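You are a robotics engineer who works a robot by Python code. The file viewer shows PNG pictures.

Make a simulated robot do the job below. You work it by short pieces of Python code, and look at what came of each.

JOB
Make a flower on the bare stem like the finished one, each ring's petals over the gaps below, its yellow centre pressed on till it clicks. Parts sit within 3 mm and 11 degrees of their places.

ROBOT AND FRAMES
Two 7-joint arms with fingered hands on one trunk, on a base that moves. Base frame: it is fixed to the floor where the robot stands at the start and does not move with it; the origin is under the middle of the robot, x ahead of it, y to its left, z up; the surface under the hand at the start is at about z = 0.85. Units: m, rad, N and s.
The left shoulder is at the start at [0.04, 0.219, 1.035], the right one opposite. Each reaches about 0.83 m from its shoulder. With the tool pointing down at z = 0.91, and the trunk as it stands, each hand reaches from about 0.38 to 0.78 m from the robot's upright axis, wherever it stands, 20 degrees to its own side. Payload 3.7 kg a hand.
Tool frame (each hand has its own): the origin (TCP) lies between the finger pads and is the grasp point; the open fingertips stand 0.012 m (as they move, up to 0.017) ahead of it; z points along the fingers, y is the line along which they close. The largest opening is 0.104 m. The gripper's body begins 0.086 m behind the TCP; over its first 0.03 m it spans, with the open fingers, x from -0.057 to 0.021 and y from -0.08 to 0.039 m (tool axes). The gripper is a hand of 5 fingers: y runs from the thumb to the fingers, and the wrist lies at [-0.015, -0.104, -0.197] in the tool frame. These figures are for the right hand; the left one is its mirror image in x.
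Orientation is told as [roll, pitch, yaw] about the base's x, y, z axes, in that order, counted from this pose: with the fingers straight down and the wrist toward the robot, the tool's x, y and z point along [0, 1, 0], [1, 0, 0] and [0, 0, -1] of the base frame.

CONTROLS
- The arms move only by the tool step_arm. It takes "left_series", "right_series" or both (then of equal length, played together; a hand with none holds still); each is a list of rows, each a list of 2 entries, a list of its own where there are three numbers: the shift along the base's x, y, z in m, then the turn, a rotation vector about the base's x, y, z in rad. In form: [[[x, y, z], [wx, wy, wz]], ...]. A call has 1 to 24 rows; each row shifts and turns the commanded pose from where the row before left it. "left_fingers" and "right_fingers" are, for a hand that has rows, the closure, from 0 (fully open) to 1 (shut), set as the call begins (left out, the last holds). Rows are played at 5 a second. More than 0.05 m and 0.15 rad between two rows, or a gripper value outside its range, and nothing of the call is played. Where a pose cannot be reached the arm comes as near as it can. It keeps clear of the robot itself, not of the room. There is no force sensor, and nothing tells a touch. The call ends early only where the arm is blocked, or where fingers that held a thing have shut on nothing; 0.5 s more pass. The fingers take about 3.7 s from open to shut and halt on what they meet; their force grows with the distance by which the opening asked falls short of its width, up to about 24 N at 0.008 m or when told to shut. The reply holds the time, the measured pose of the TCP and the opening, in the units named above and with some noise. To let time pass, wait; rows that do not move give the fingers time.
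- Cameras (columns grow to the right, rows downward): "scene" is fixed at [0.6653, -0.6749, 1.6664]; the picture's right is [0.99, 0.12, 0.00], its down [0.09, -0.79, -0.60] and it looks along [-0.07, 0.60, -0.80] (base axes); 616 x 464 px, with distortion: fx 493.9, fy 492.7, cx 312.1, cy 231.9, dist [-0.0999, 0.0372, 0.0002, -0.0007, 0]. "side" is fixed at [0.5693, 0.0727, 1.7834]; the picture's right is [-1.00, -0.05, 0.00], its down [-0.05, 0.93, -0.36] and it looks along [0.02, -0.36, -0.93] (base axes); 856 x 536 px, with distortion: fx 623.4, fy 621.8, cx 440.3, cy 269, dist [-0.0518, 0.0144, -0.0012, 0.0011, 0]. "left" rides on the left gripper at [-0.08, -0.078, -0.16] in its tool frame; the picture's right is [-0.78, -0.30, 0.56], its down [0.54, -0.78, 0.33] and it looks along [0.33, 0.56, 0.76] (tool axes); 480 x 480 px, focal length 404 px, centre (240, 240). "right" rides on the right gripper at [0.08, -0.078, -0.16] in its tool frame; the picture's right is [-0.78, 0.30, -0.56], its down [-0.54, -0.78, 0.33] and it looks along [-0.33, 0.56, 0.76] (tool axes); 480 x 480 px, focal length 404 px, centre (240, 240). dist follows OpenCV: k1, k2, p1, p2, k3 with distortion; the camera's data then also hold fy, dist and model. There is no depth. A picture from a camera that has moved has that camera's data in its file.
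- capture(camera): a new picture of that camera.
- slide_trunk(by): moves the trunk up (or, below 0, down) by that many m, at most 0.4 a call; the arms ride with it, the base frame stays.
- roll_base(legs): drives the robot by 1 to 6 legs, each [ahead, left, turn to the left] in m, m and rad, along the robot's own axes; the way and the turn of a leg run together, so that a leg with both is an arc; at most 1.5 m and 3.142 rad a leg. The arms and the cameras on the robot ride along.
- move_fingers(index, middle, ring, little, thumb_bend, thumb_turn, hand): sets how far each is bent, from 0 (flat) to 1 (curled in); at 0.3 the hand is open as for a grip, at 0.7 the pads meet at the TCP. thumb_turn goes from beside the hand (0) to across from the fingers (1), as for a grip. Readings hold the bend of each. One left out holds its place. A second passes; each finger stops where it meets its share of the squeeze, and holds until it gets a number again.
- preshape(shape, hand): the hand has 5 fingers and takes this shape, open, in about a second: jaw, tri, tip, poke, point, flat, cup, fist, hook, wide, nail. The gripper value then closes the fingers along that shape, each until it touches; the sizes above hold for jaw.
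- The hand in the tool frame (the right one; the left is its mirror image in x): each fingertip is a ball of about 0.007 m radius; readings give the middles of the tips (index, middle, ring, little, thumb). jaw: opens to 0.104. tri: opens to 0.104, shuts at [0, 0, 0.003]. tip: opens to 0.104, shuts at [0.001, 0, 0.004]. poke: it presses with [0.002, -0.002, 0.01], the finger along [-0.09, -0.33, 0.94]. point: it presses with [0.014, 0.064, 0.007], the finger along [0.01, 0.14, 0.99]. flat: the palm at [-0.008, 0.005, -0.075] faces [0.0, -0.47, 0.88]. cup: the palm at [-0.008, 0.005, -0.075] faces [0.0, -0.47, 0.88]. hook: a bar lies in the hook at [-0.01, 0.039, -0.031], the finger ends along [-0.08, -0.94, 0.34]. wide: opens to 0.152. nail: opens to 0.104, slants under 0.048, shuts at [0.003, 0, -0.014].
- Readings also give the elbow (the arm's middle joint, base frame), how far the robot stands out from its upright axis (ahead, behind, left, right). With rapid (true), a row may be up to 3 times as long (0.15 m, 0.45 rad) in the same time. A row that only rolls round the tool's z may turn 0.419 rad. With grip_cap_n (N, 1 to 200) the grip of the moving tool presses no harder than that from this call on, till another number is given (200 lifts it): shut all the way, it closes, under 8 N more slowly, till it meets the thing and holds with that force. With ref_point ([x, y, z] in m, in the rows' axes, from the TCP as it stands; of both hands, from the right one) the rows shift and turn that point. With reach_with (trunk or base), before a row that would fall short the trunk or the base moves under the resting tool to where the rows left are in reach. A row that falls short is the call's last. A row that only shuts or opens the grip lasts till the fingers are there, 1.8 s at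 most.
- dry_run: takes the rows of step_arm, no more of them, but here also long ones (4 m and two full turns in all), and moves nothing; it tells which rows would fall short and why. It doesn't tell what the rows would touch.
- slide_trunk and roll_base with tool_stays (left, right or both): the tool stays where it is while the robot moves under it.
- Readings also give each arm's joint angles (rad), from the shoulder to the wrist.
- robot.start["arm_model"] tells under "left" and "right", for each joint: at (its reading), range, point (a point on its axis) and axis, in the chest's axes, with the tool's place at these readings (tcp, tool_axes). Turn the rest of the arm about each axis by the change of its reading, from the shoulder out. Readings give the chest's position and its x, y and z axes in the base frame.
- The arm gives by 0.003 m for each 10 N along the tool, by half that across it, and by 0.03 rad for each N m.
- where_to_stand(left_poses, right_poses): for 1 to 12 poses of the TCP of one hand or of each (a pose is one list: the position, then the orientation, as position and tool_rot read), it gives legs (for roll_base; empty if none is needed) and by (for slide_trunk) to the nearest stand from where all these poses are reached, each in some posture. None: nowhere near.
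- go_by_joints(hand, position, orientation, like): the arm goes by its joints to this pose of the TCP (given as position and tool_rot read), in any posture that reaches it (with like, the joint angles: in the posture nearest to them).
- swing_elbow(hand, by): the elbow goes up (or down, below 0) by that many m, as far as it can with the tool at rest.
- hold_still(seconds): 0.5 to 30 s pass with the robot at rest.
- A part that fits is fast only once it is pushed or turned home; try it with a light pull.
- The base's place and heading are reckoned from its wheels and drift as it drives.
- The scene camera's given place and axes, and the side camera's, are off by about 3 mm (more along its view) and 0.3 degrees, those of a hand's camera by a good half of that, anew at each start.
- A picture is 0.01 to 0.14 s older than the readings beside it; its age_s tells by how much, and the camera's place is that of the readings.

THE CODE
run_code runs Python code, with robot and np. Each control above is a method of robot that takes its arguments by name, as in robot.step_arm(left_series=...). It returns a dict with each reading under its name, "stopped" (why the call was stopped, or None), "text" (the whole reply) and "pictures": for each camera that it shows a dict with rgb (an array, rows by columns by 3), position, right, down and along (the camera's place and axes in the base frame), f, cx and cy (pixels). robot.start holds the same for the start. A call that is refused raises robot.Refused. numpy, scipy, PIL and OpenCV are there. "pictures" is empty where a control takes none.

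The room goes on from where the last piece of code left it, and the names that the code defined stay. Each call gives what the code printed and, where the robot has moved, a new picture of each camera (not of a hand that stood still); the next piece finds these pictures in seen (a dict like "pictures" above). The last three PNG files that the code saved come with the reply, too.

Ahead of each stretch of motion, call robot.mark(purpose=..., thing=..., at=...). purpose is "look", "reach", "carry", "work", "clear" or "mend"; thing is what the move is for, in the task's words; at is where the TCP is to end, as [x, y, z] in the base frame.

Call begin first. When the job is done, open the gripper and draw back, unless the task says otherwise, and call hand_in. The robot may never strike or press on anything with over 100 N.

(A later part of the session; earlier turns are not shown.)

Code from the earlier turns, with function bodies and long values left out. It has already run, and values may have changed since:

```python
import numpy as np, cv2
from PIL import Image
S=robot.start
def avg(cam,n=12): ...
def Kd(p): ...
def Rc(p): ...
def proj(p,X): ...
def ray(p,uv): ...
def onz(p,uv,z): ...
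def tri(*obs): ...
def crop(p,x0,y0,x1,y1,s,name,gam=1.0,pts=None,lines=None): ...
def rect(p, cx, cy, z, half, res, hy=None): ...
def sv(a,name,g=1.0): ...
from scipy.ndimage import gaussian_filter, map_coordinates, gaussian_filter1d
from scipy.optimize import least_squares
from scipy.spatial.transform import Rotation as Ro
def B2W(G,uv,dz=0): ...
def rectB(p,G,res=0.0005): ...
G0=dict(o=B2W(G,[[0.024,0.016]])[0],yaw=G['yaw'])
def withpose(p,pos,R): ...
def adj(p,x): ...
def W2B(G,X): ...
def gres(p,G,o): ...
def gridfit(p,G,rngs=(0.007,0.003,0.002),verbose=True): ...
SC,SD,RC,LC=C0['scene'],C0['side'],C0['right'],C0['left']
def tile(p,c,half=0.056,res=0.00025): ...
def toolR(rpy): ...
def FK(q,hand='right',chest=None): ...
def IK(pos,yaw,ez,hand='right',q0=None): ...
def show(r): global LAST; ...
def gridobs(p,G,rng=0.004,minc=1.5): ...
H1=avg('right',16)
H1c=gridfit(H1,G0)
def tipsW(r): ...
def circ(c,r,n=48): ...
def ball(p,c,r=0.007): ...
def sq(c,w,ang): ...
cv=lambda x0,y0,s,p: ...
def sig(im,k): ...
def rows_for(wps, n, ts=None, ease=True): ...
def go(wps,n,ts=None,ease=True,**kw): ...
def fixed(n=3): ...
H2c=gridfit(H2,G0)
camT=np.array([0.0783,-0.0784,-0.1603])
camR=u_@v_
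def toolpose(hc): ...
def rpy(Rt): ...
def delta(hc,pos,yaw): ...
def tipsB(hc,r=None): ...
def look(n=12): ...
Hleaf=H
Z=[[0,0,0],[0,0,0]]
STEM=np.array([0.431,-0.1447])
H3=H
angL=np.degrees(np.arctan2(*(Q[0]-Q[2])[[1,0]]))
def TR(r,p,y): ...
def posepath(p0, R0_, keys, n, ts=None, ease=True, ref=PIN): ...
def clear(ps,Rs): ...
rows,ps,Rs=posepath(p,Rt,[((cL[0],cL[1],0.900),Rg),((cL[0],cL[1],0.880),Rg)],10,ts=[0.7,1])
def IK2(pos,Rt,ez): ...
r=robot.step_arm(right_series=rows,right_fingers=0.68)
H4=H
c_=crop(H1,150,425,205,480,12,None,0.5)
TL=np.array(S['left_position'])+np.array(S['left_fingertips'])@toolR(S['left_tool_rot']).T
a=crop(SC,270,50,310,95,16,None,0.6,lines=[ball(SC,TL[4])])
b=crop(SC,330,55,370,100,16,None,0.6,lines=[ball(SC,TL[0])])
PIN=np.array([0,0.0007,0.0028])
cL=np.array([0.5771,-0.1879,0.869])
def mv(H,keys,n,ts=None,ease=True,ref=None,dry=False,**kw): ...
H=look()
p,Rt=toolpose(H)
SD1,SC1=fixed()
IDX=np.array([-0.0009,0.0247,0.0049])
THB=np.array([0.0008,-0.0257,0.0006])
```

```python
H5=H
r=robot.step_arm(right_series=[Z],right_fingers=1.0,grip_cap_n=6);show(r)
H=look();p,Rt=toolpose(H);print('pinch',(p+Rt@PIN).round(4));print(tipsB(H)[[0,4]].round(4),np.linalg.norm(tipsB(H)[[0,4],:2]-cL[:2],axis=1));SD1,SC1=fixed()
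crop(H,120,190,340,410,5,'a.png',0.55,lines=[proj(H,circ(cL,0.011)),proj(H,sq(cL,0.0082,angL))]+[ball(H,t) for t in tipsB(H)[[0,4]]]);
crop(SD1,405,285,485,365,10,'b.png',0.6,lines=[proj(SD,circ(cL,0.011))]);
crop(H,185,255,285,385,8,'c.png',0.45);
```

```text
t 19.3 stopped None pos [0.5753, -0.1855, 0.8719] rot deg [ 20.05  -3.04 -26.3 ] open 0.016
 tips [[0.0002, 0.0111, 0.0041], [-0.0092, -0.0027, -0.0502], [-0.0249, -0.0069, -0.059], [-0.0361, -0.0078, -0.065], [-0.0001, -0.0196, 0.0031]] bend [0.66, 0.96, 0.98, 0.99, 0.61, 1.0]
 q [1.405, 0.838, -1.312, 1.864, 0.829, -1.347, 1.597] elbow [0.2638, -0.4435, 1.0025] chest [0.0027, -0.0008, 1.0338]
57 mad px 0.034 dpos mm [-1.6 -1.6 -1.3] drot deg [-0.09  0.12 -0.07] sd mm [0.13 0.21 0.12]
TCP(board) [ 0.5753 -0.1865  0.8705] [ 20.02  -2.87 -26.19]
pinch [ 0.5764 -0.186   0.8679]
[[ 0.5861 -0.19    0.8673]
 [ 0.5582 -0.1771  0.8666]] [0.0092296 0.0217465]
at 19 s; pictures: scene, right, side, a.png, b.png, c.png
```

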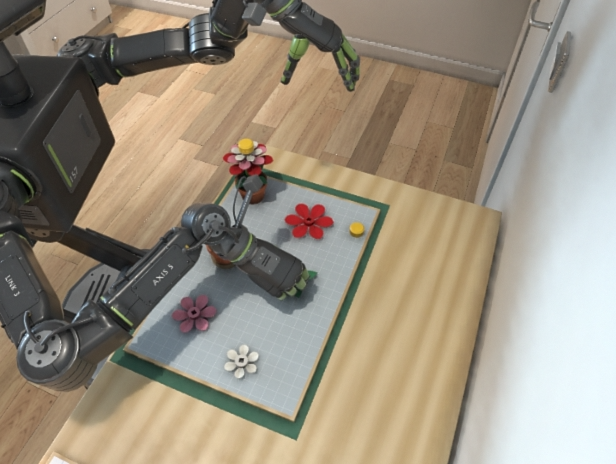

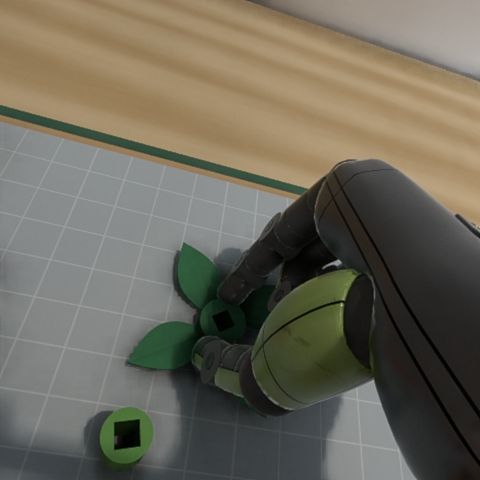

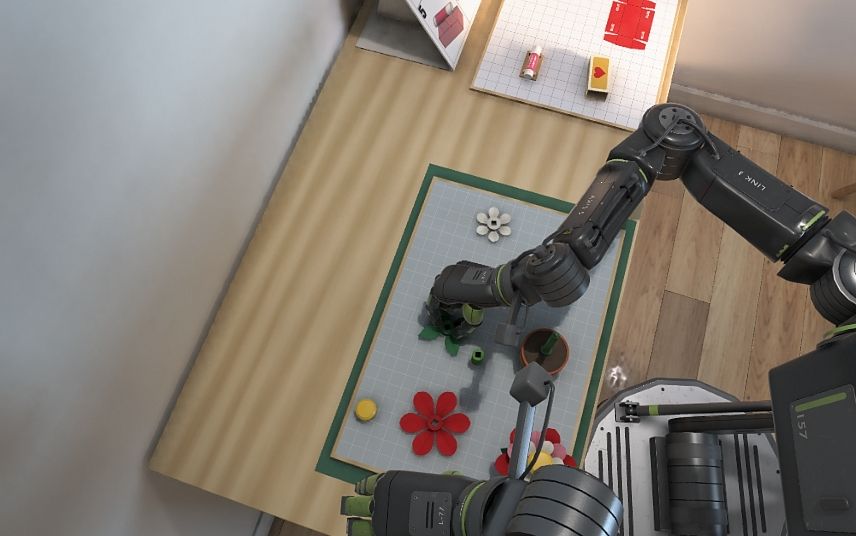

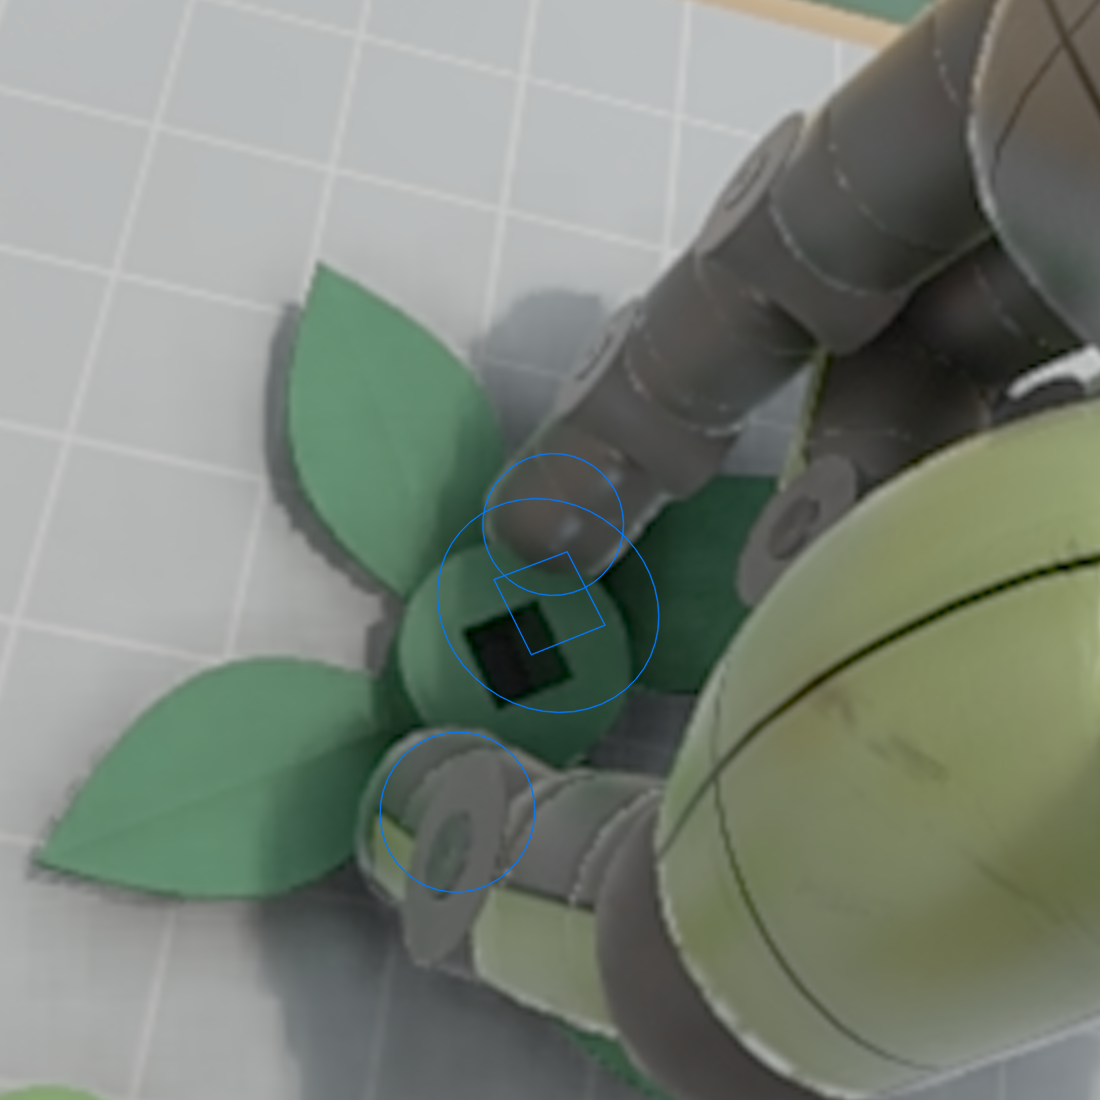

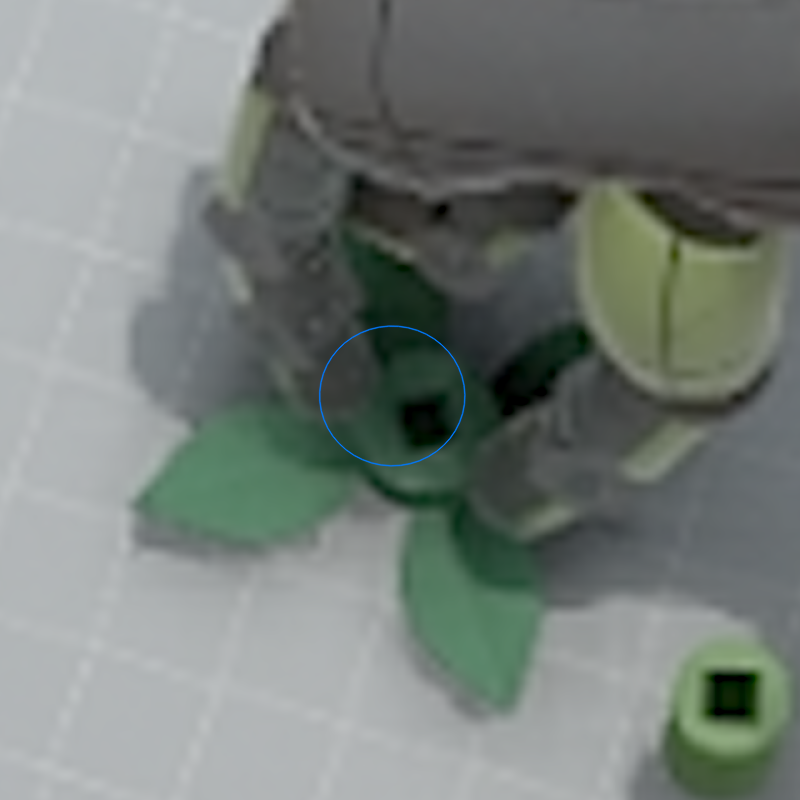

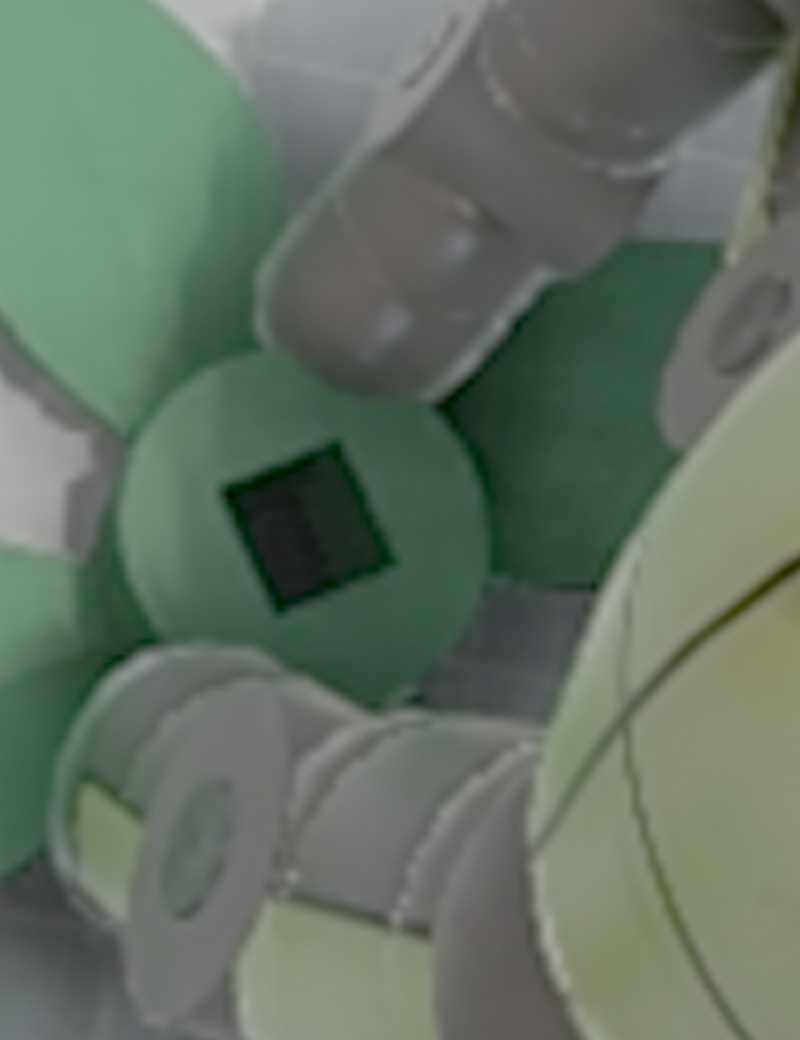

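```python
from scipy.interpolate import CubicSpline
H6=H;SD6=SD1
def fg(k,c):
    r,g,b=c[...,0],c[...,1],c[...,2];s=r+g+b+10
    if k in('leaves','stem'): return ((g-r)/s>0.10)&(b>r-4)
    if k=='spacer': return ((g-b)/s>0.13)&((g-r)/s>0.09)
    if k=='red': return (r-g)/s>0.33
    if k=='pink': return ((r-g)/s>0.09)&((r-g)/s<0.30)&(b>g+2)
    if k=='white': return (s>200)&(r>=b-2)&((r-b)/s<0.07)&(np.abs(r-g)/s<0.03)
    if k=='yellow': return ((g-b)/s>0.2)&(r>g)
def edges(p,X,Tn,Nout,k,rng=3.0,kind=None,mincon=14):
    # X points, Tn tangents, Nout outward dirs. returns measured px, normals, valid
    u=proj(p,X);t=proj(p,X+Tn*1e-4)-u;t/=np.linalg.norm(t,axis=1)[:,None]+1e-12
    n=np.c_[t[:,1],-t[:,0]];n*=np.sign(((proj(p,X+Nout*1e-4)-u)*n).sum(1))[:,None]
    ss=np.arange(-rng-2,rng+2.01,0.25);rgb=np.asarray(p['rgb'],np.float32)
    C=0
    for dt in(-0.7,0,0.7):
        P_=u[:,None]+ss[None,:,None]*n[:,None]+dt*t[:,None]
        C=C+np.stack([map_coordinates(rgb[...,i],[P_[...,1],P_[...,0]],order=1,mode='nearest') for i in range(3)],-1)/3
    D=np.linalg.norm(gaussian_filter1d(C,2.5,axis=1,order=1,mode='nearest'),axis=2)
    F=fg(k,C);m=len(ss);ins=np.zeros_like(F);out=np.zeros_like(F);ins[:,8:]=F[:,:-8];out[:,:-8]=F[:,8:]
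    L=C.mean(2);Li=np.zeros_like(L);Lo=np.zeros_like(L);Li[:,8:]=L[:,:-8];Lo[:,:-8]=L[:,8:]
    kind=np.zeros(len(X),int) if kind is None else kind
    ok=np.where((kind==0)[:,None],ins&~out,np.where((kind==1)[:,None],ins&((Lo<0.75*Li)|~out),ins));ok[:,:8]=False;ok[:,-8:]=False
    pk=np.zeros_like(ok);pk[:,1:-1]=(D[:,1:-1]>=D[:,:-2])&(D[:,1:-1]>=D[:,2:])
    sc_=D*(ok&pk);j=np.clip(sc_.argmax(1),1,m-2);i=np.arange(len(X))
    a,b,c=D[i,j-1],D[i,j],D[i,j+1];d=ss[j]+0.25*0.5*(a-c)/np.minimum(a-2*b+c,-1e-9)
    Hh,Ww=rgb.shape[:2]
    val=(sc_[i,j]*9>mincon)&(u[:,0]>5)&(u[:,0]<Ww-6)&(u[:,1]>5)&(u[:,1]<Hh-6)
    if p.get('occ') is not None:
        e=u+n*d[:,None];val&=map_coordinates(p['occ'].astype(np.float32),[e[:,1],e[:,0]],order=1,mode='nearest')<0.01
    return u+n*d[:,None],n,val
def blade(sh,npet,npt=22):
    # sh: L, 7 half widths, 5 heights (mm); frame: origin at hub bottom centre
    L=sh[0];tk=np.linspace(0,1,8);t=np.linspace(0.10,0.97,npt)
    f=lambda t:np.c_[10+(L-10)*np.sin(t*np.pi/2),CubicSpline(tk,np.r_[sh[1:8],0])(t),CubicSpline(np.linspace(0,1,5),sh[8:13])(t)]*1e-3
    X=f(t);T_=f(t+1e-3)-X;T_/=np.linalg.norm(T_,axis=1)[:,None];N=np.c_[-T_[:,1],T_[:,0],0*t]
    o=[]
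    for i in range(npet):
        Rz=Ro.from_euler('z',2*np.pi*i/npet).as_matrix()
        for s in(1,-1): o.append([(A*[1,s,1])@Rz.T for A in(X,T_,N)])
    return [np.vstack([q[j] for q in o]) for j in range(3)]
def holeM(z,w=0.0082,n=5):
    X=[];T_=[];N=[]
    for i in range(4):
        a=i*np.pi/2;e=np.array([np.cos(a),np.sin(a),0]);t=np.array([-e[1],e[0],0])
        for s in np.linspace(-0.32,0.32,n): X.append(e*w/2+t*w*s+[0,0,z]);T_.append(t);N.append(-e)
    return [np.array(X),np.array(T_),np.array(N)]
def circM(r,z,n=36):
    a=np.arange(n)*2*np.pi/n;e=np.c_[np.cos(a),np.sin(a),0*a];return [e*r+[0,0,z],np.c_[-e[:,1],e[:,0],0*a],e]
def cat(ms,kinds): return [np.vstack([m[j] for m in ms]) for j in range(3)]+[np.concatenate([np.full(len(m[0]),k) for m,k in zip(ms,kinds)])]
def ringM(sh,npet): return cat([blade(sh,npet),holeM(0.011),circM(0.011,0.011)],[0,1,2])
def PR(x): return Ro.from_rotvec([x[3],x[4],0]).as_matrix()@Ro.from_euler('z',x[5]).as_matrix()
def place(Mo,x): R=PR(x);return Mo[0]@R.T+x[:3],Mo[1]@R.T,Mo[2]@R.T
def learn(k,npet,sh0,groups,poses,its=(4,3,2,1.5)):
    # groups: lists of views for each flat pose (x,y,yaw)
    v=np.r_[sh0,np.ravel(poses)];X6=lambda v,g:np.array([v[13+3*g]*1e-3,v[14+3*g]*1e-3,0.858,0,0,np.radians(v[15+3*g])])
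    for rng in its:
        Mo=ringM(v[:13],npet);ob=[(g,p,*edges(p,*place(Mo,X6(v,g)),k,rng if p['f']<450 else min(rng,2),Mo[3])) for g,G_ in enumerate(groups) for p in G_]
        def f(v):
            Mo=ringM(v[:13],npet)
            return np.concatenate([((proj(p,place(Mo,X6(v,g))[0])-e)*n).sum(1)[ok]/0.2 for g,p,e,n,ok in ob]+[(v[:13]-sh0)/3,np.diff(v[8:13],2)/1.5])
        s=least_squares(f,v,loss='cauchy');v=s.x
    print(k,'shape',v[:13].round(2),'poses',v[13:].round(2),'mad',np.median(np.abs(s.fun))*0.2,[int(o[4].sum()) for o in ob])
    return v[:13],[X6(v,g) for g in range(len(groups))]
def fitpose(k,Mo,views,x0,its=(8,5,3,2,1.5),prior=None,verbose=True):
    x=np.array(x0,float);pr=np.array([0.01,0.01,0.01,0.3,0.3,0.3] if prior is None else prior)
    for rng in its:
        ob=[]
        for p in views:
            m=Mo(p,x) if callable(Mo) else Mo
            ob.append((p,m,*edges(p,*place(m,x),k,rng if p['f']<450 else max(1.25,round(rng/3*4)/4),m[3])))
        sg=max(0.2,rng/8)
        f=lambda x:np.concatenate([((proj(p,place(m,x)[0])-e)*n).sum(1)[ok]/sg for p,m,e,n,ok in ob]+[np.tile((x-x0)/pr/10,100)])
        s=least_squares(f,x,loss='cauchy',x_scale=[1e-3]*3+[0.02]*3);x=s.x
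    sd_=np.sqrt(np.diag(np.linalg.inv(s.jac.T@s.jac)))
    if verbose: print(k,'pos',(x[:3]*1000).round(2),'tilt/yaw',np.degrees(x[3:]).round(2),'n',[int(o[4].sum()) for o in ob],'mad',(np.median(np.abs(s.fun[:-600]))*sg).round(3),'sd',(sd_*[1e3,1e3,1e3,57,57,57]).round(2))
    return x
def dots(p,Mo,x,box,s,name,gam=0.55,extra=None):
    m=Mo(p,x) if callable(Mo) else Mo
    return crop(p,*box,s,name,gam,pts=proj(p,place(m,x)[0]),lines=extra)
shL,xs=learn('leaves',4,np.array([46,4,8.5,10,8,5,2.5,0.7,3,5,6.5,7.3,7.7]),[[H1c,RC,SD,SC],[H2c,Hleaf],[H3,H4,H5]],[[545.7,-254.2,34.3],[576.6,-182.9,25.7],[577.1,-187.9,18.8]])
ML=ringM(shL,4)
x=fitpose('leaves',ML,[H5],xs[2]);
x0=xs[2]+[-0.004,0.004,0,0,0,0]
x=fitpose('leaves',ML,[H6],x0);xL6=fitpose('leaves',ML,[H6,SD6],x)
dots(H6,ML,xL6,(110,220,310,420),5,'a.png');
```

```text
leaves shape [46.14  4.53  9.11 10.59  8.94  5.89  2.97  1.02  1.61  6.13  7.53  7.32
  7.18] poses [ 545.71 -254.18   34.14  576.63 -182.8    25.72  577.01 -187.9    18.71] mad 0.1426352584810718 [223, 177, 212, 190, 203, 141, 170, 144, 142]
leaves pos [ 576.86 -187.82  858.31] tilt/yaw [-0.18 -0.02 18.59] n [142] mad 0.122 sd [0.11 0.07 0.22 0.21 0.15 0.07]
leaves pos [ 572.1  -183.78  859.39] tilt/yaw [-1.38 -3.25 18.71] n [127] mad 0.14 sd [0.11 0.06 0.23 0.24 0.17 0.06]
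leaves pos [ 572.26 -183.83  859.08] tilt/yaw [-1.2  -3.34 18.77] n [130, 115] mad 0.152 sd [0.08 0.04 0.16 0.24 0.16 0.06]
at 19 s; pictures: a.png
```

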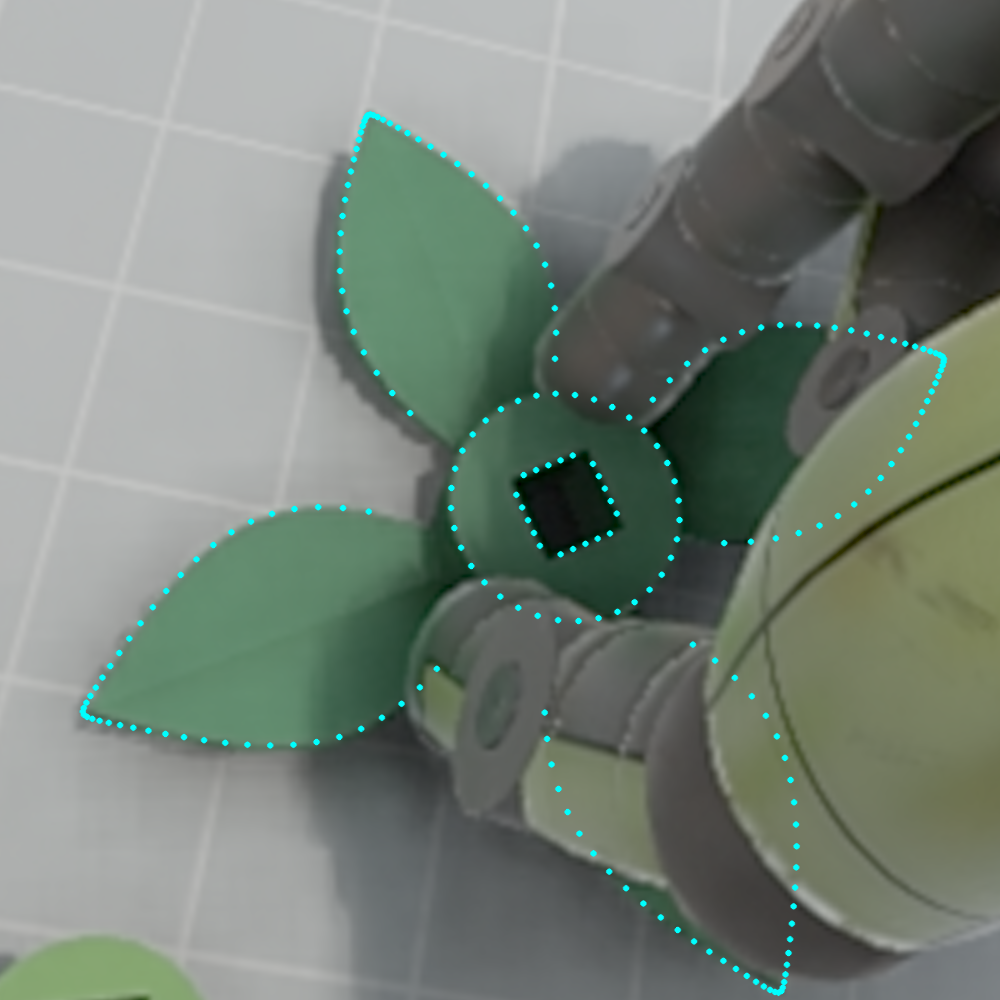

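```python
def carry(x,Ha,Hb):
    pa,Ra=toolpose(Ha) if isinstance(Ha,dict) else Ha;pb,Rb=toolpose(Hb) if isinstance(Hb,dict) else Hb
    D=Rb@Ra.T;R=D@PR(x);z=R[:,2];ax=np.cross([0,0,1],z);ax*=np.arcsin(min(1,np.linalg.norm(ax)))/(np.linalg.norm(ax)+1e-12)
    Rz=Ro.from_rotvec(ax).as_matrix().T@R
    return np.r_[D@(x[:3]-pa)+pb,ax[:2],np.arctan2(Rz[1,0],Rz[0,0])]
def inhand(x,H):
    p,Rt=toolpose(H);print(' in hand: pos',((x[:3]-p)@Rt*1000).round(2),'axis',(PR(x)[:,2]@Rt).round(3),'x',(PR(x)[:,0]@Rt).round(3))
robot.mark(purpose='carry',thing='green leaves',at=[0.434,-0.144,0.932])
r=robot.step_arm(right_series=[[[0,0,z],[0,0,0]] for z in (0.003,0.005,0.008,0.008,0.008)]);show(r)
H=look();SD1,SC1=fixed()
x=fitpose('leaves',ML,[H,SD1],carry(xL6,H6,H),its=(12,8,8,5,3,2,1.5));inhand(xL6,H6);inhand(x,H)
dots(H,ML,x,(110,220,310,420),5,'a.png');
```

```text
t 20.7 stopped None pos [0.5747, -0.1871, 0.9011] rot deg [ 20.    -3.04 -26.3 ] open 0.0157
 tips [[0.0012, 0.0131, 0.0039], [-0.0095, -0.0045, -0.0535], [-0.0252, -0.0057, -0.061], [-0.0367, -0.0063, -0.0671], [0.0003, -0.0189, 0.0028]] bend [0.65, 0.98, 0.99, 1.0, 0.62, 1.0]
 q [1.452, 0.834, -1.276, 1.864, 0.88, -1.401, 1.566] elbow [0.2654, -0.4446, 1.0147] chest [0.0013, -0.0011, 1.0341]
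67 mad px 0.028 dpos mm [-1.4 -1.4 -1.5] drot deg [-0.    0.05 -0.08] sd mm [0.18 0.27 0.15]
TCP(board) [ 0.5744 -0.188   0.8998] [ 19.95  -2.97 -26.23]
leaves pos [ 572.84 -185.8   887.36] tilt/yaw [ 0.46 -2.33 20.54] n [134, 131] mad 0.184 sd [0.07 0.04 0.14 0.22 0.14 0.06]
 in hand: pos [-2.84 -4.44 10.92] axis [ 0.336 -0.011 -0.942] x [0.668 0.708 0.23 ]
 in hand: pos [-3.   -2.99 11.96] axis [ 0.317  0.019 -0.948] x [0.686 0.685 0.243]
at 21 s; pictures: scene, right, side, a.png
```

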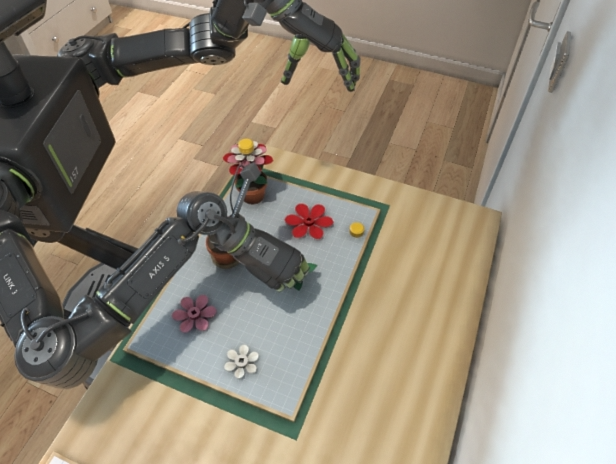

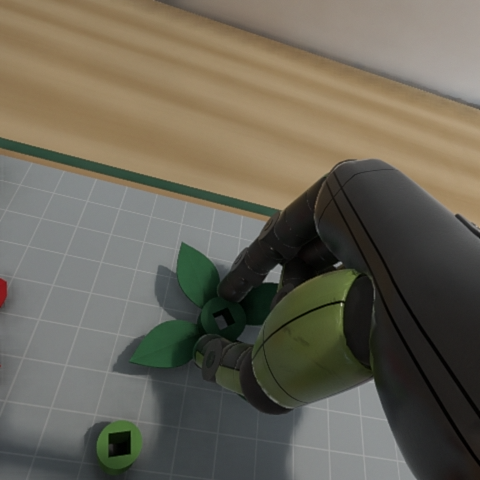

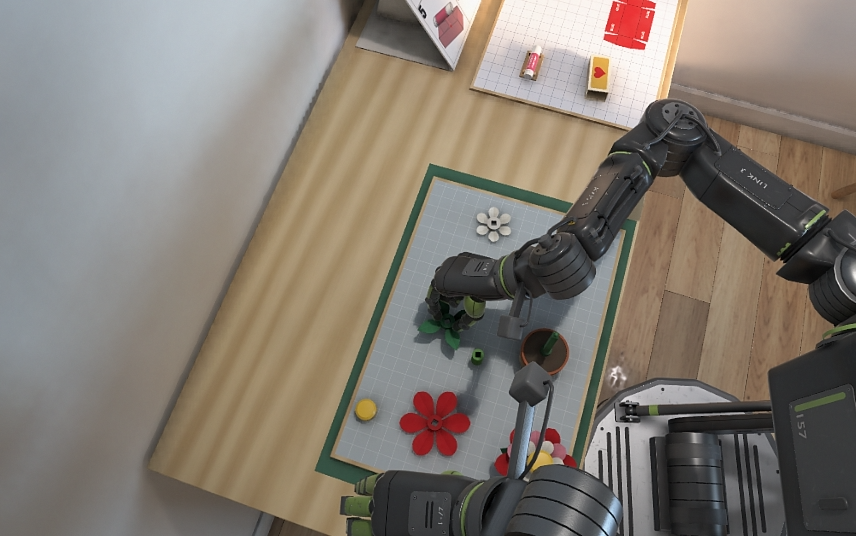

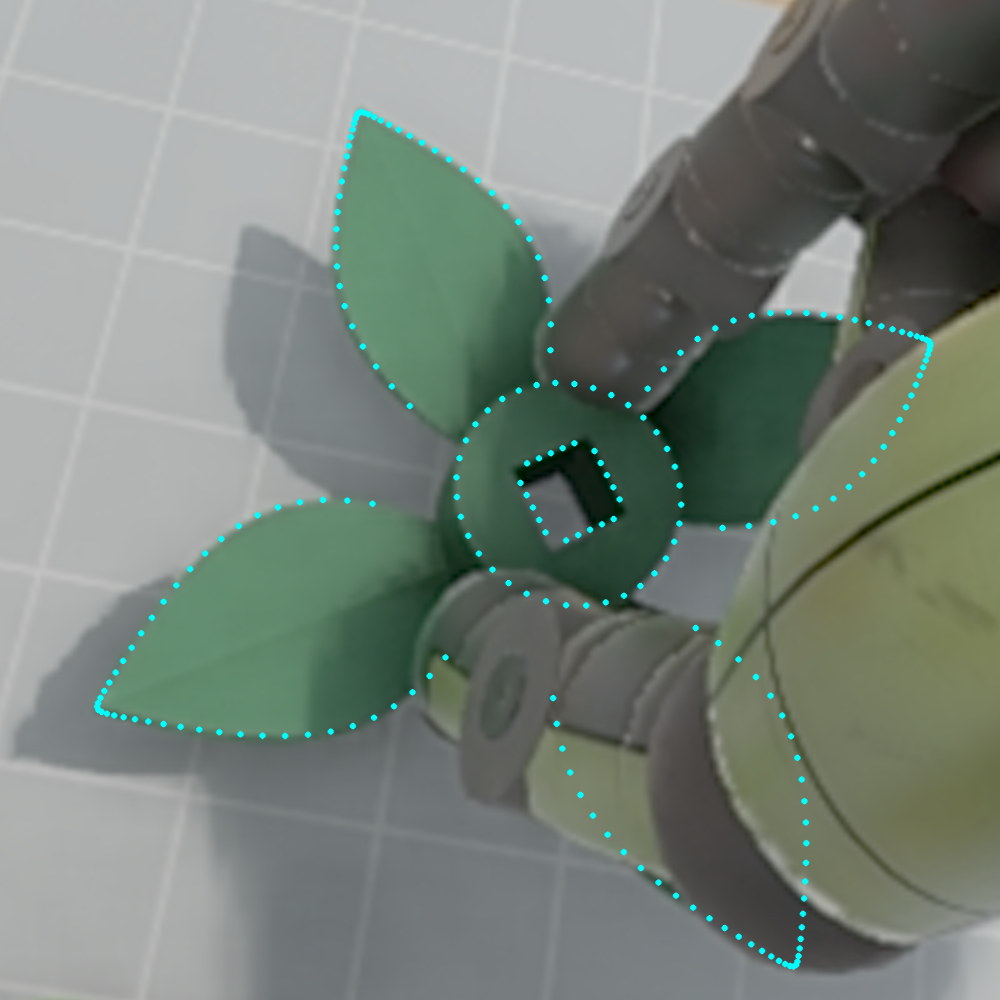

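```python
def partkeys(H,x,targets):
    p,Rt=toolpose(H);ref=(x[:3]-p)@Rt;Rrel=PR(x).T@Rt
    return [(np.array(t[:3]),Ro.from_euler('z',np.radians(t[3])).as_matrix()@Rrel) for t in targets],ref
def camat(p,Rt): return withpose(H,p+Rt@camT,camR@Rt.T)
def stemclear(ps,Rs,ref):
    X=np.array([p+R@ref for p,R in zip(ps,Rs)]);print(' part dist/z',[(round(float(np.linalg.norm(q[:2]-STEM)),3),round(float(q[2]),3)) for q in X])
xL=x;H7=H
keys,ref=partkeys(H,x,[(0.535,-0.184,0.995,48),(0.455,-0.175,1.022,70)])
ps,Rs=mv(H,keys,13,ref=ref,dry=True);stemclear(ps,Rs,ref)
q=camat(ps[-1],Rs[-1])
crop(H,0,0,480,480,2,'a.png',0.6,lines=[proj(q,[[*STEM,1.005],[*STEM,0.92]]),proj(q,sq([*STEM,0.997],0.007,-20)),proj(q,circ([*STEM,0.91],0.035))]+[proj(q,B2W(G0,[[u,v] for v in np.linspace(0.1,0.44,5)])) for u in np.arange(0.04,0.3,0.04)]);
```

```text
max row 0.0214 0.098
  wrist end [ 0.39  -0.288  1.214] to stem 0.095 to model 0.235
  cam end [ 0.374 -0.186  1.21 ] to stem 0.1 to model 0.168
  thumbbase end [ 0.423 -0.224  1.128] to stem 0.093 to model 0.218
every row is in reach
right fingertips at the last pose, as now bent (base frame): [[0.47, -0.168, 1.033], [0.464, -0.201, 1.084], [0.47, -0.217, 1.086], [0.474, -0.23, 1.087], [0.441, -0.181, 1.032]]
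 part dist/z [(0.148, 0.887), (0.148, 0.894), (0.147, 0.906), (0.145, 0.922), (0.14, 0.942), (0.133, 0.962), (0.123, 0.98), (0.112, 0.994), (0.099, 1.004), (0.082, 1.012), (0.066, 1.018), (0.052, 1.021), (0.043, 1.022), (0.039, 1.022)]
at 21 s; pictures: scene, side, a.png
```

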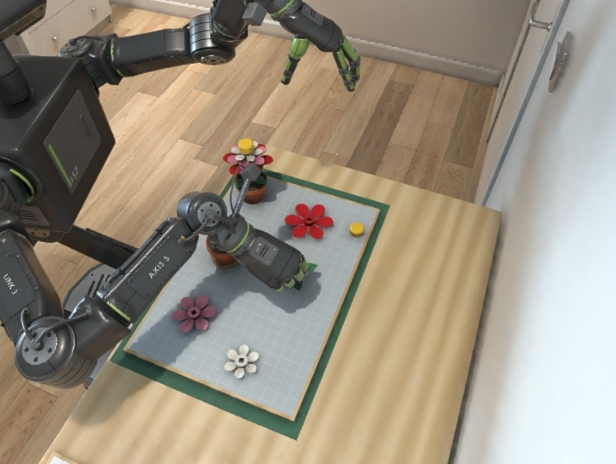

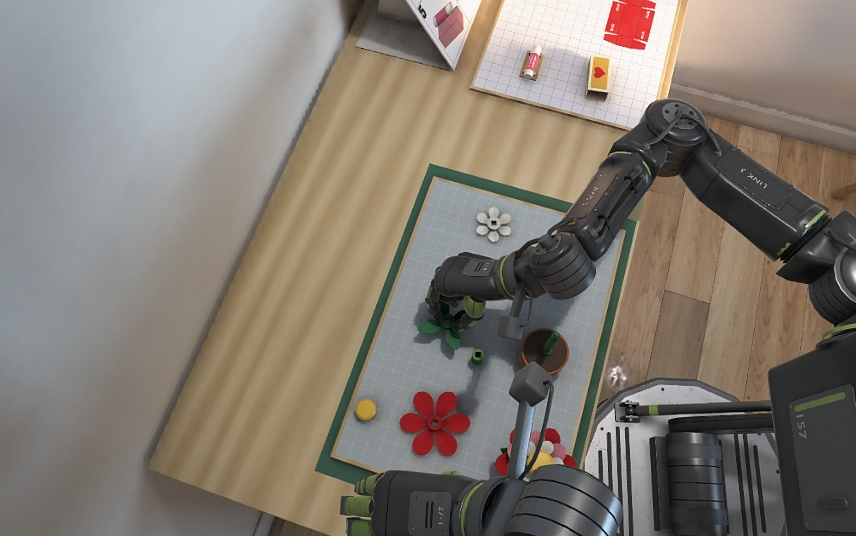

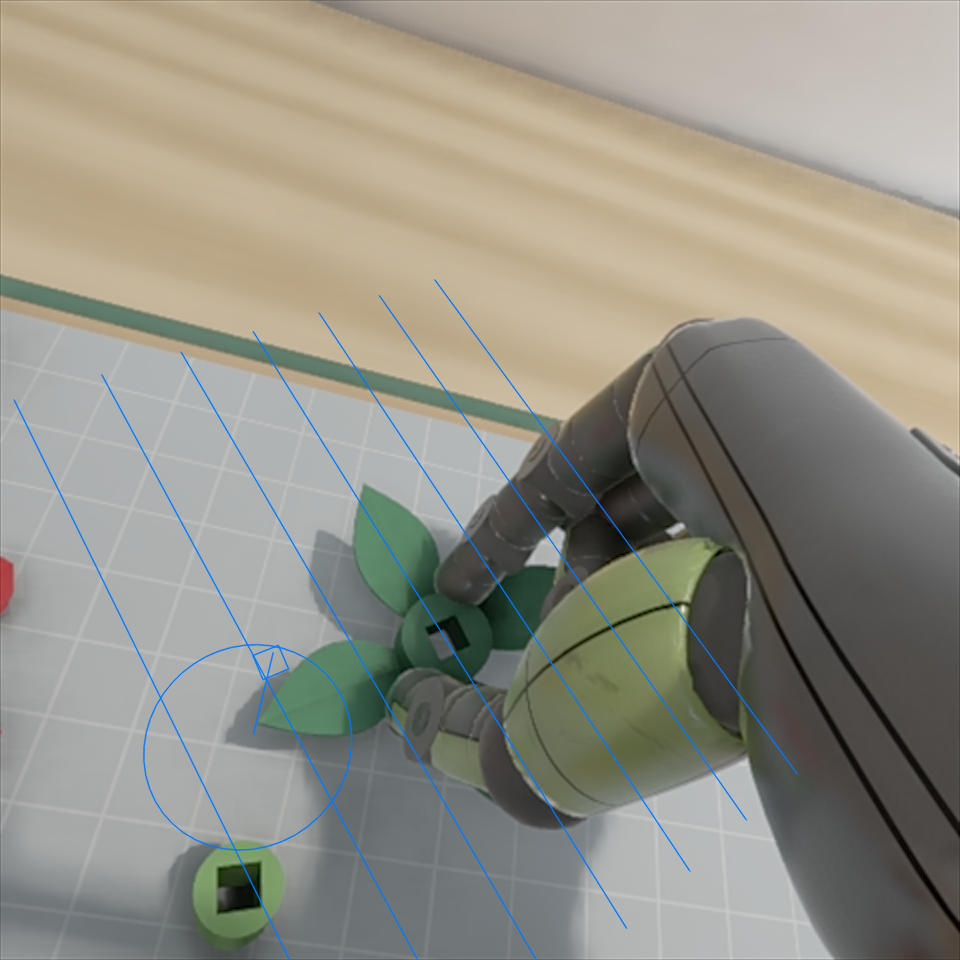

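```python
keys,ref=partkeys(H,x,[(0.535,-0.185,0.995,48),(0.448,-0.182,1.022,70)])
mv(H,keys,13,ref=ref)
H=look(16);SD1,SC1=fixed()
x=fitpose('leaves',ML,[H],carry(xL,H7,H));inhand(x,H)
u=proj(H,[[*STEM,0.985]])[0].round().astype(int);print(u)
box=(u[0]-35,u[1]-25,u[0]+35,u[1]+50)
a=crop(H,*box,12,None,0.55);b=crop(H,*box,12,None,0.55,lines=[proj(H,sq([*STEM,0.997],0.007,-20)),proj(H,sq([*STEM,0.92],0.007,-20)),proj(H,circ([*STEM,0.92],0.009)),proj(H,circ([*STEM,1.004],0.002))])
Image.fromarray(np.hstack([a,b])).save('a.png')
```

```text
max row 0.0218 0.098
t 23.6 stopped None pos [0.4514, -0.1836, 1.0359] rot deg [18.39 -1.72 23.43] open 0.0157
 tips [[0.0012, 0.0131, 0.0039], [-0.0095, -0.0045, -0.0535], [-0.0252, -0.0057, -0.061], [-0.0367, -0.0063, -0.0671], [0.0003, -0.0189, 0.0028]] bend [0.65, 0.98, 0.99, 1.0, 0.62, 1.0]
 q [1.607, 1.016, -0.981, 1.883, 1.707, -1.417, 0.613] elbow [0.2213, -0.4776, 1.0537] chest [0.0009, -0.0015, 1.0342]
198 mad px 0.035 dpos mm [ 0.1 -2.5 -2.5] drot deg [-0.   -0.04  0.  ] sd mm [0.15 0.16 0.1 ]
TCP(board) [ 0.4505 -0.1835  1.0345] [18.52 -1.66 23.55]
leaves pos [ 447.28 -183.75 1022.95] tilt/yaw [-5.000e-02 -7.800e-01  7.006e+01] n [130] mad 0.176 sd [0.13 0.06 0.27 0.23 0.21 0.07]
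 in hand: pos [-2.66 -3.41 11.23] axis [ 0.324  0.017 -0.946] x [0.683 0.688 0.246]
[133 318]
at 24 s; pictures: scene, right, side, a.png
```

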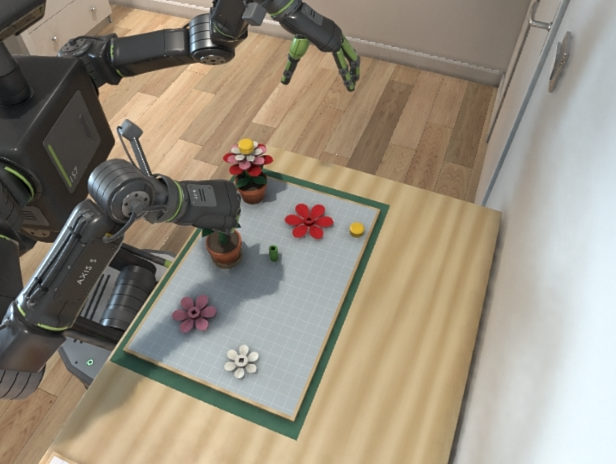

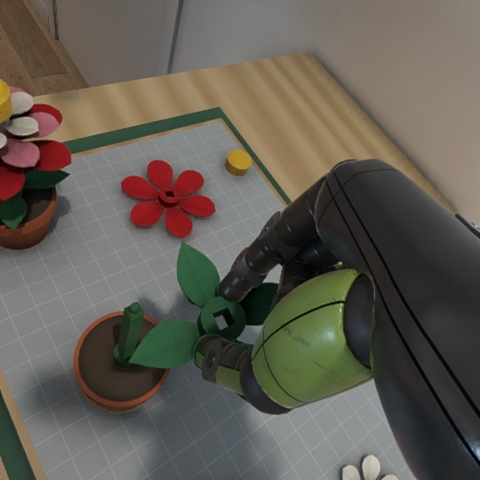

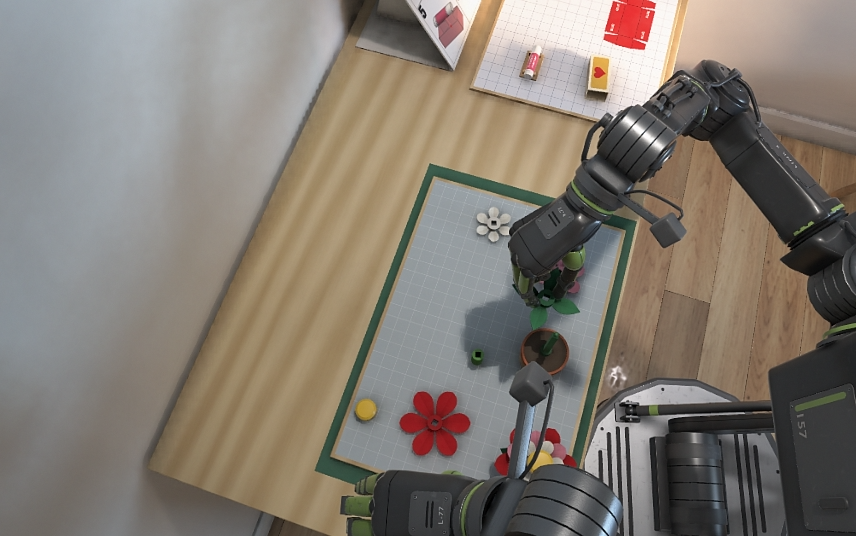

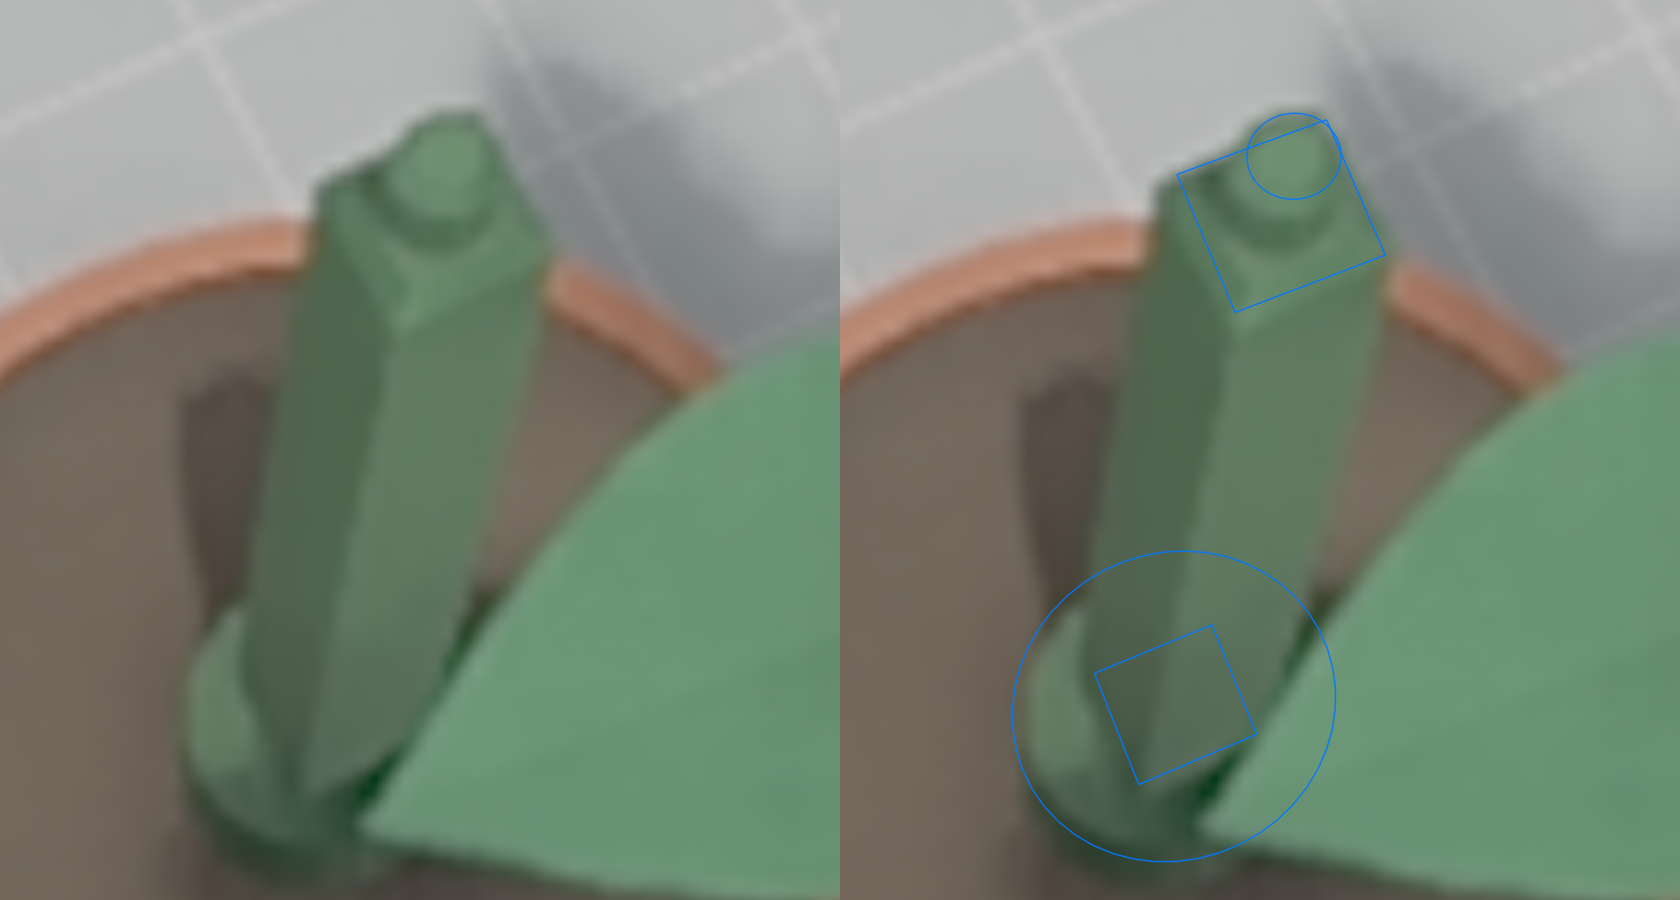

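```python
H8=H;xL=x
px=[cv(box[0],box[1],12,q) for q in [(315,188),(400,335),(552,252)]]
for z in (0.994,0.995,0.996,0.997):
    Q=onz(H,px,z);print(z,((Q[0]+Q[2])/2).round(5),np.linalg.norm(Q[0]-Q[2])/2**.5,[np.degrees(np.arctan2(*(Q[i]-Q[j])[[1,0]])).round(1) for i,j in((0,1),(2,1),(2,0))])
print('knob',tri((H,cv(box[0],box[1],12,(443,167))),(SD,(515+664/16-.5,320+224/16-.5)),(SC,(195+292/14-.5,200+130/14-.5))))
def stemM(p,v,zs):
    c=sq([v[0],v[1],0],v[2],v[3])[:4];d=c[:,:2]-p['position'][:2];d0=v[:2]-p['position'][:2]
    a=np.arctan2(d0[0]*d[:,1]-d0[1]*d[:,0],d@d0);X=[];N=[];K=[]
    side=np.array([-d0[1],d0[0],0])/np.linalg.norm(d0)
    for i,s,k in [(a.argmax(),1,0),(a.argmin(),-1,0)]+([(np.linalg.norm(d,axis=1).argmin(),1,2)] if p['f']<450 else []):
        for z in zs: X.append([*c[i,:2],z]);N.append(side*s);K.append(k)
    return np.array(X),np.tile([0,0,1.],(len(X),1)),np.array(N),np.array(K)
def fitstem(views,zs,v0=(0.431,-0.1447,0.0076,-15)):
    v=np.array(v0)
    for rng in (2,1.5,1):
        ob=[]
        for p in views:
            m=stemM(p,v,zs);ob.append((p,*edges(p,*m[:3],'stem',rng,m[3],6)))
        s=least_squares(lambda v:np.concatenate([((proj(p,stemM(p,v,zs)[0])-e)*n).sum(1)[ok]/0.2 for p,e,n,ok in ob]+[(v-v0)/[.002,.002,.001,10]]),v,loss='soft_l1',x_scale=[1e-3,1e-3,1e-3,1]);v=s.x
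    print('stem',(v*[1e3,1e3,1e3,1]).round(2),[int(o[3].sum()) for o in ob],np.median(np.abs(s.fun))*0.2);return v
v=fitstem([H,SD,SC],np.linspace(0.94,0.993,20));v=fitstem([H,SD,SC],np.linspace(0.975,0.993,20));v=fitstem([H],np.linspace(0.94,0.993,20))
crop(H,0,70,110,260,6,'a.png',0.55);
```

```text
0.994 [ 0.43153 -0.14398  0.994  ] 0.007739581033424989 [np.float64(76.8), np.float64(-11.8), np.float64(-58.6)]
0.995 [ 0.43122 -0.14422  0.995  ] 0.007703595736054493 [np.float64(76.8), np.float64(-11.8), np.float64(-58.6)]
0.996 [ 0.43091 -0.14446  0.996  ] 0.007667610438684014 [np.float64(76.8), np.float64(-11.8), np.float64(-58.6)]
0.997 [ 0.4306 -0.1447  0.997 ] 0.007631625141313513 [np.float64(76.8), np.float64(-11.8), np.float64(-58.6)]
knob (array([ 0.4307, -0.1447,  1.0035]), array([0.0002, 0.0001, 0.0001]))
stem [ 430.76 -144.63    8.06  -14.67] [55, 33, 40] 0.07994124861775444
stem [ 430.68 -144.73    8.03  -14.97] [53, 38, 40] 0.10109579196655634
stem [ 430.74 -144.64    8.09  -14.71] [55] 0.06256077584599111
at 24 s; pictures: a.png
```

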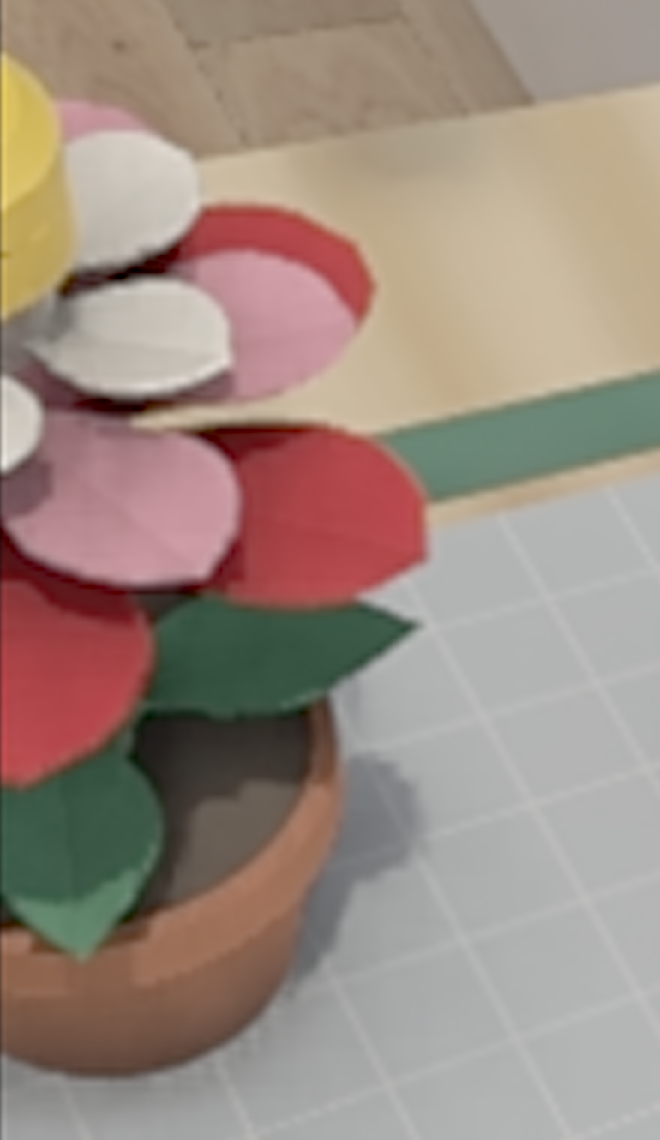

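```python
STEM=np.array([0.43072,-0.14468]);SY=-14.7
for z in (0.927,0.962):
    Q=onz(H,[cv(0,70,6,q) for q in [(418,625),(82,960)]],z);d=Q[:,:2]-[0.4526,0.0161];print(z,np.linalg.norm(d,axis=1).round(4),np.degrees(np.arctan2(d[:,1],d[:,0])).round(1))
rr=np.linalg.norm(onz(H,[cv(0,70,6,q) for q in [(418,625),(82,960)]],0.927)[:,:2]-[0.4526,0.0161],axis=1)
assert np.abs(rr-0.046).max()<0.004
def err(x): print(' off stem mm',((x[:2]-STEM)*1000).round(2),'z',(x[2]*1000).round(1),'tilt',np.degrees(x[3:5]).round(2),'yaw err',round((np.degrees(x[5])-SY+45)%90-45,2))
def track(k,Mo,its=(8,5,3,2,1.5)):
    global H,x,SD1,SC1
    Hp=H;H=look(16);SD1,SC1=fixed()
    x1=fitpose(k,Mo,[H],carry(x,Hp,H),its=its);x=fitpose(k,Mo,[H,SD1],x1,its=(2,1.5));inhand(x,H);err(x)
x=fitpose('leaves',ML,[H,SD1],x,its=(2,1.5))
keys,ref=partkeys(H,x,[(STEM[0]+0.002,STEM[1]-0.005,1.015,SY+89),(STEM[0],STEM[1],1.010,SY+90)])
mv(H,keys,6,ref=ref)
track('leaves',ML)
dots(H,ML,x,(110,220,310,420),5,'a.png',extra=[proj(H,sq([*STEM,0.996],0.008,SY)),ball(H,np.r_[STEM,1.0035],0.0023)]);
```

```text
0.927 [0.0449 0.0456] [ -26.5 -118.7]
0.962 [0.0501 0.0683] [ -61.  -116.2]
leaves pos [ 448.04 -183.57 1021.5 ] tilt/yaw [ 0.27 -1.65 70.15] n [129, 157] mad 0.239 sd [0.05 0.04 0.09 0.21 0.15 0.06]
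max row 0.0108 0.023
t 25.2 stopped None pos [0.435, -0.1443, 1.0242] rot deg [19.02  0.11 28.3 ] open 0.0153
 tips [[0.0012, 0.0131, 0.0039], [-0.0086, -0.0044, -0.0528], [-0.0243, -0.0057, -0.061], [-0.0357, -0.0074, -0.0665], [0.0019, -0.0188, 0.0027]] bend [0.64, 0.97, 0.99, 1.0, 0.62, 1.0]
 q [1.611, 0.953, -1.018, 1.925, 1.724, -1.4, 0.648] elbow [0.2357, -0.4697, 1.0545] chest [0.0029, 0.0, 1.035]
140 mad px 0.038 dpos mm [-0.5 -2.5 -1.5] drot deg [-0.03 -0.07 -0.03] sd mm [0.18 0.2  0.12]
TCP(board) [ 0.4342 -0.145   1.0227] [19.    0.21 28.41]
leaves pos [ 430.4  -144.9  1011.35] tilt/yaw [ 0.13  2.29 72.35] n [144] mad 0.143 sd [0.09 0.05 0.21 0.18 0.18 0.05]
leaves pos [ 430.76 -144.68 1010.44] tilt/yaw [ 0.39  1.75 72.34] n [141, 140] mad 0.153 sd [0.03 0.03 0.08 0.17 0.13 0.04]
 in hand: pos [-2.16 -2.82 12.28] axis [ 0.306  0.02  -0.952] x [0.656 0.72  0.226]
 off stem mm [ 0.04 -0.  ] z 1010.4 tilt [0.39 1.75] yaw err -2.96
at 25 s; pictures: scene, right, side, a.png
```

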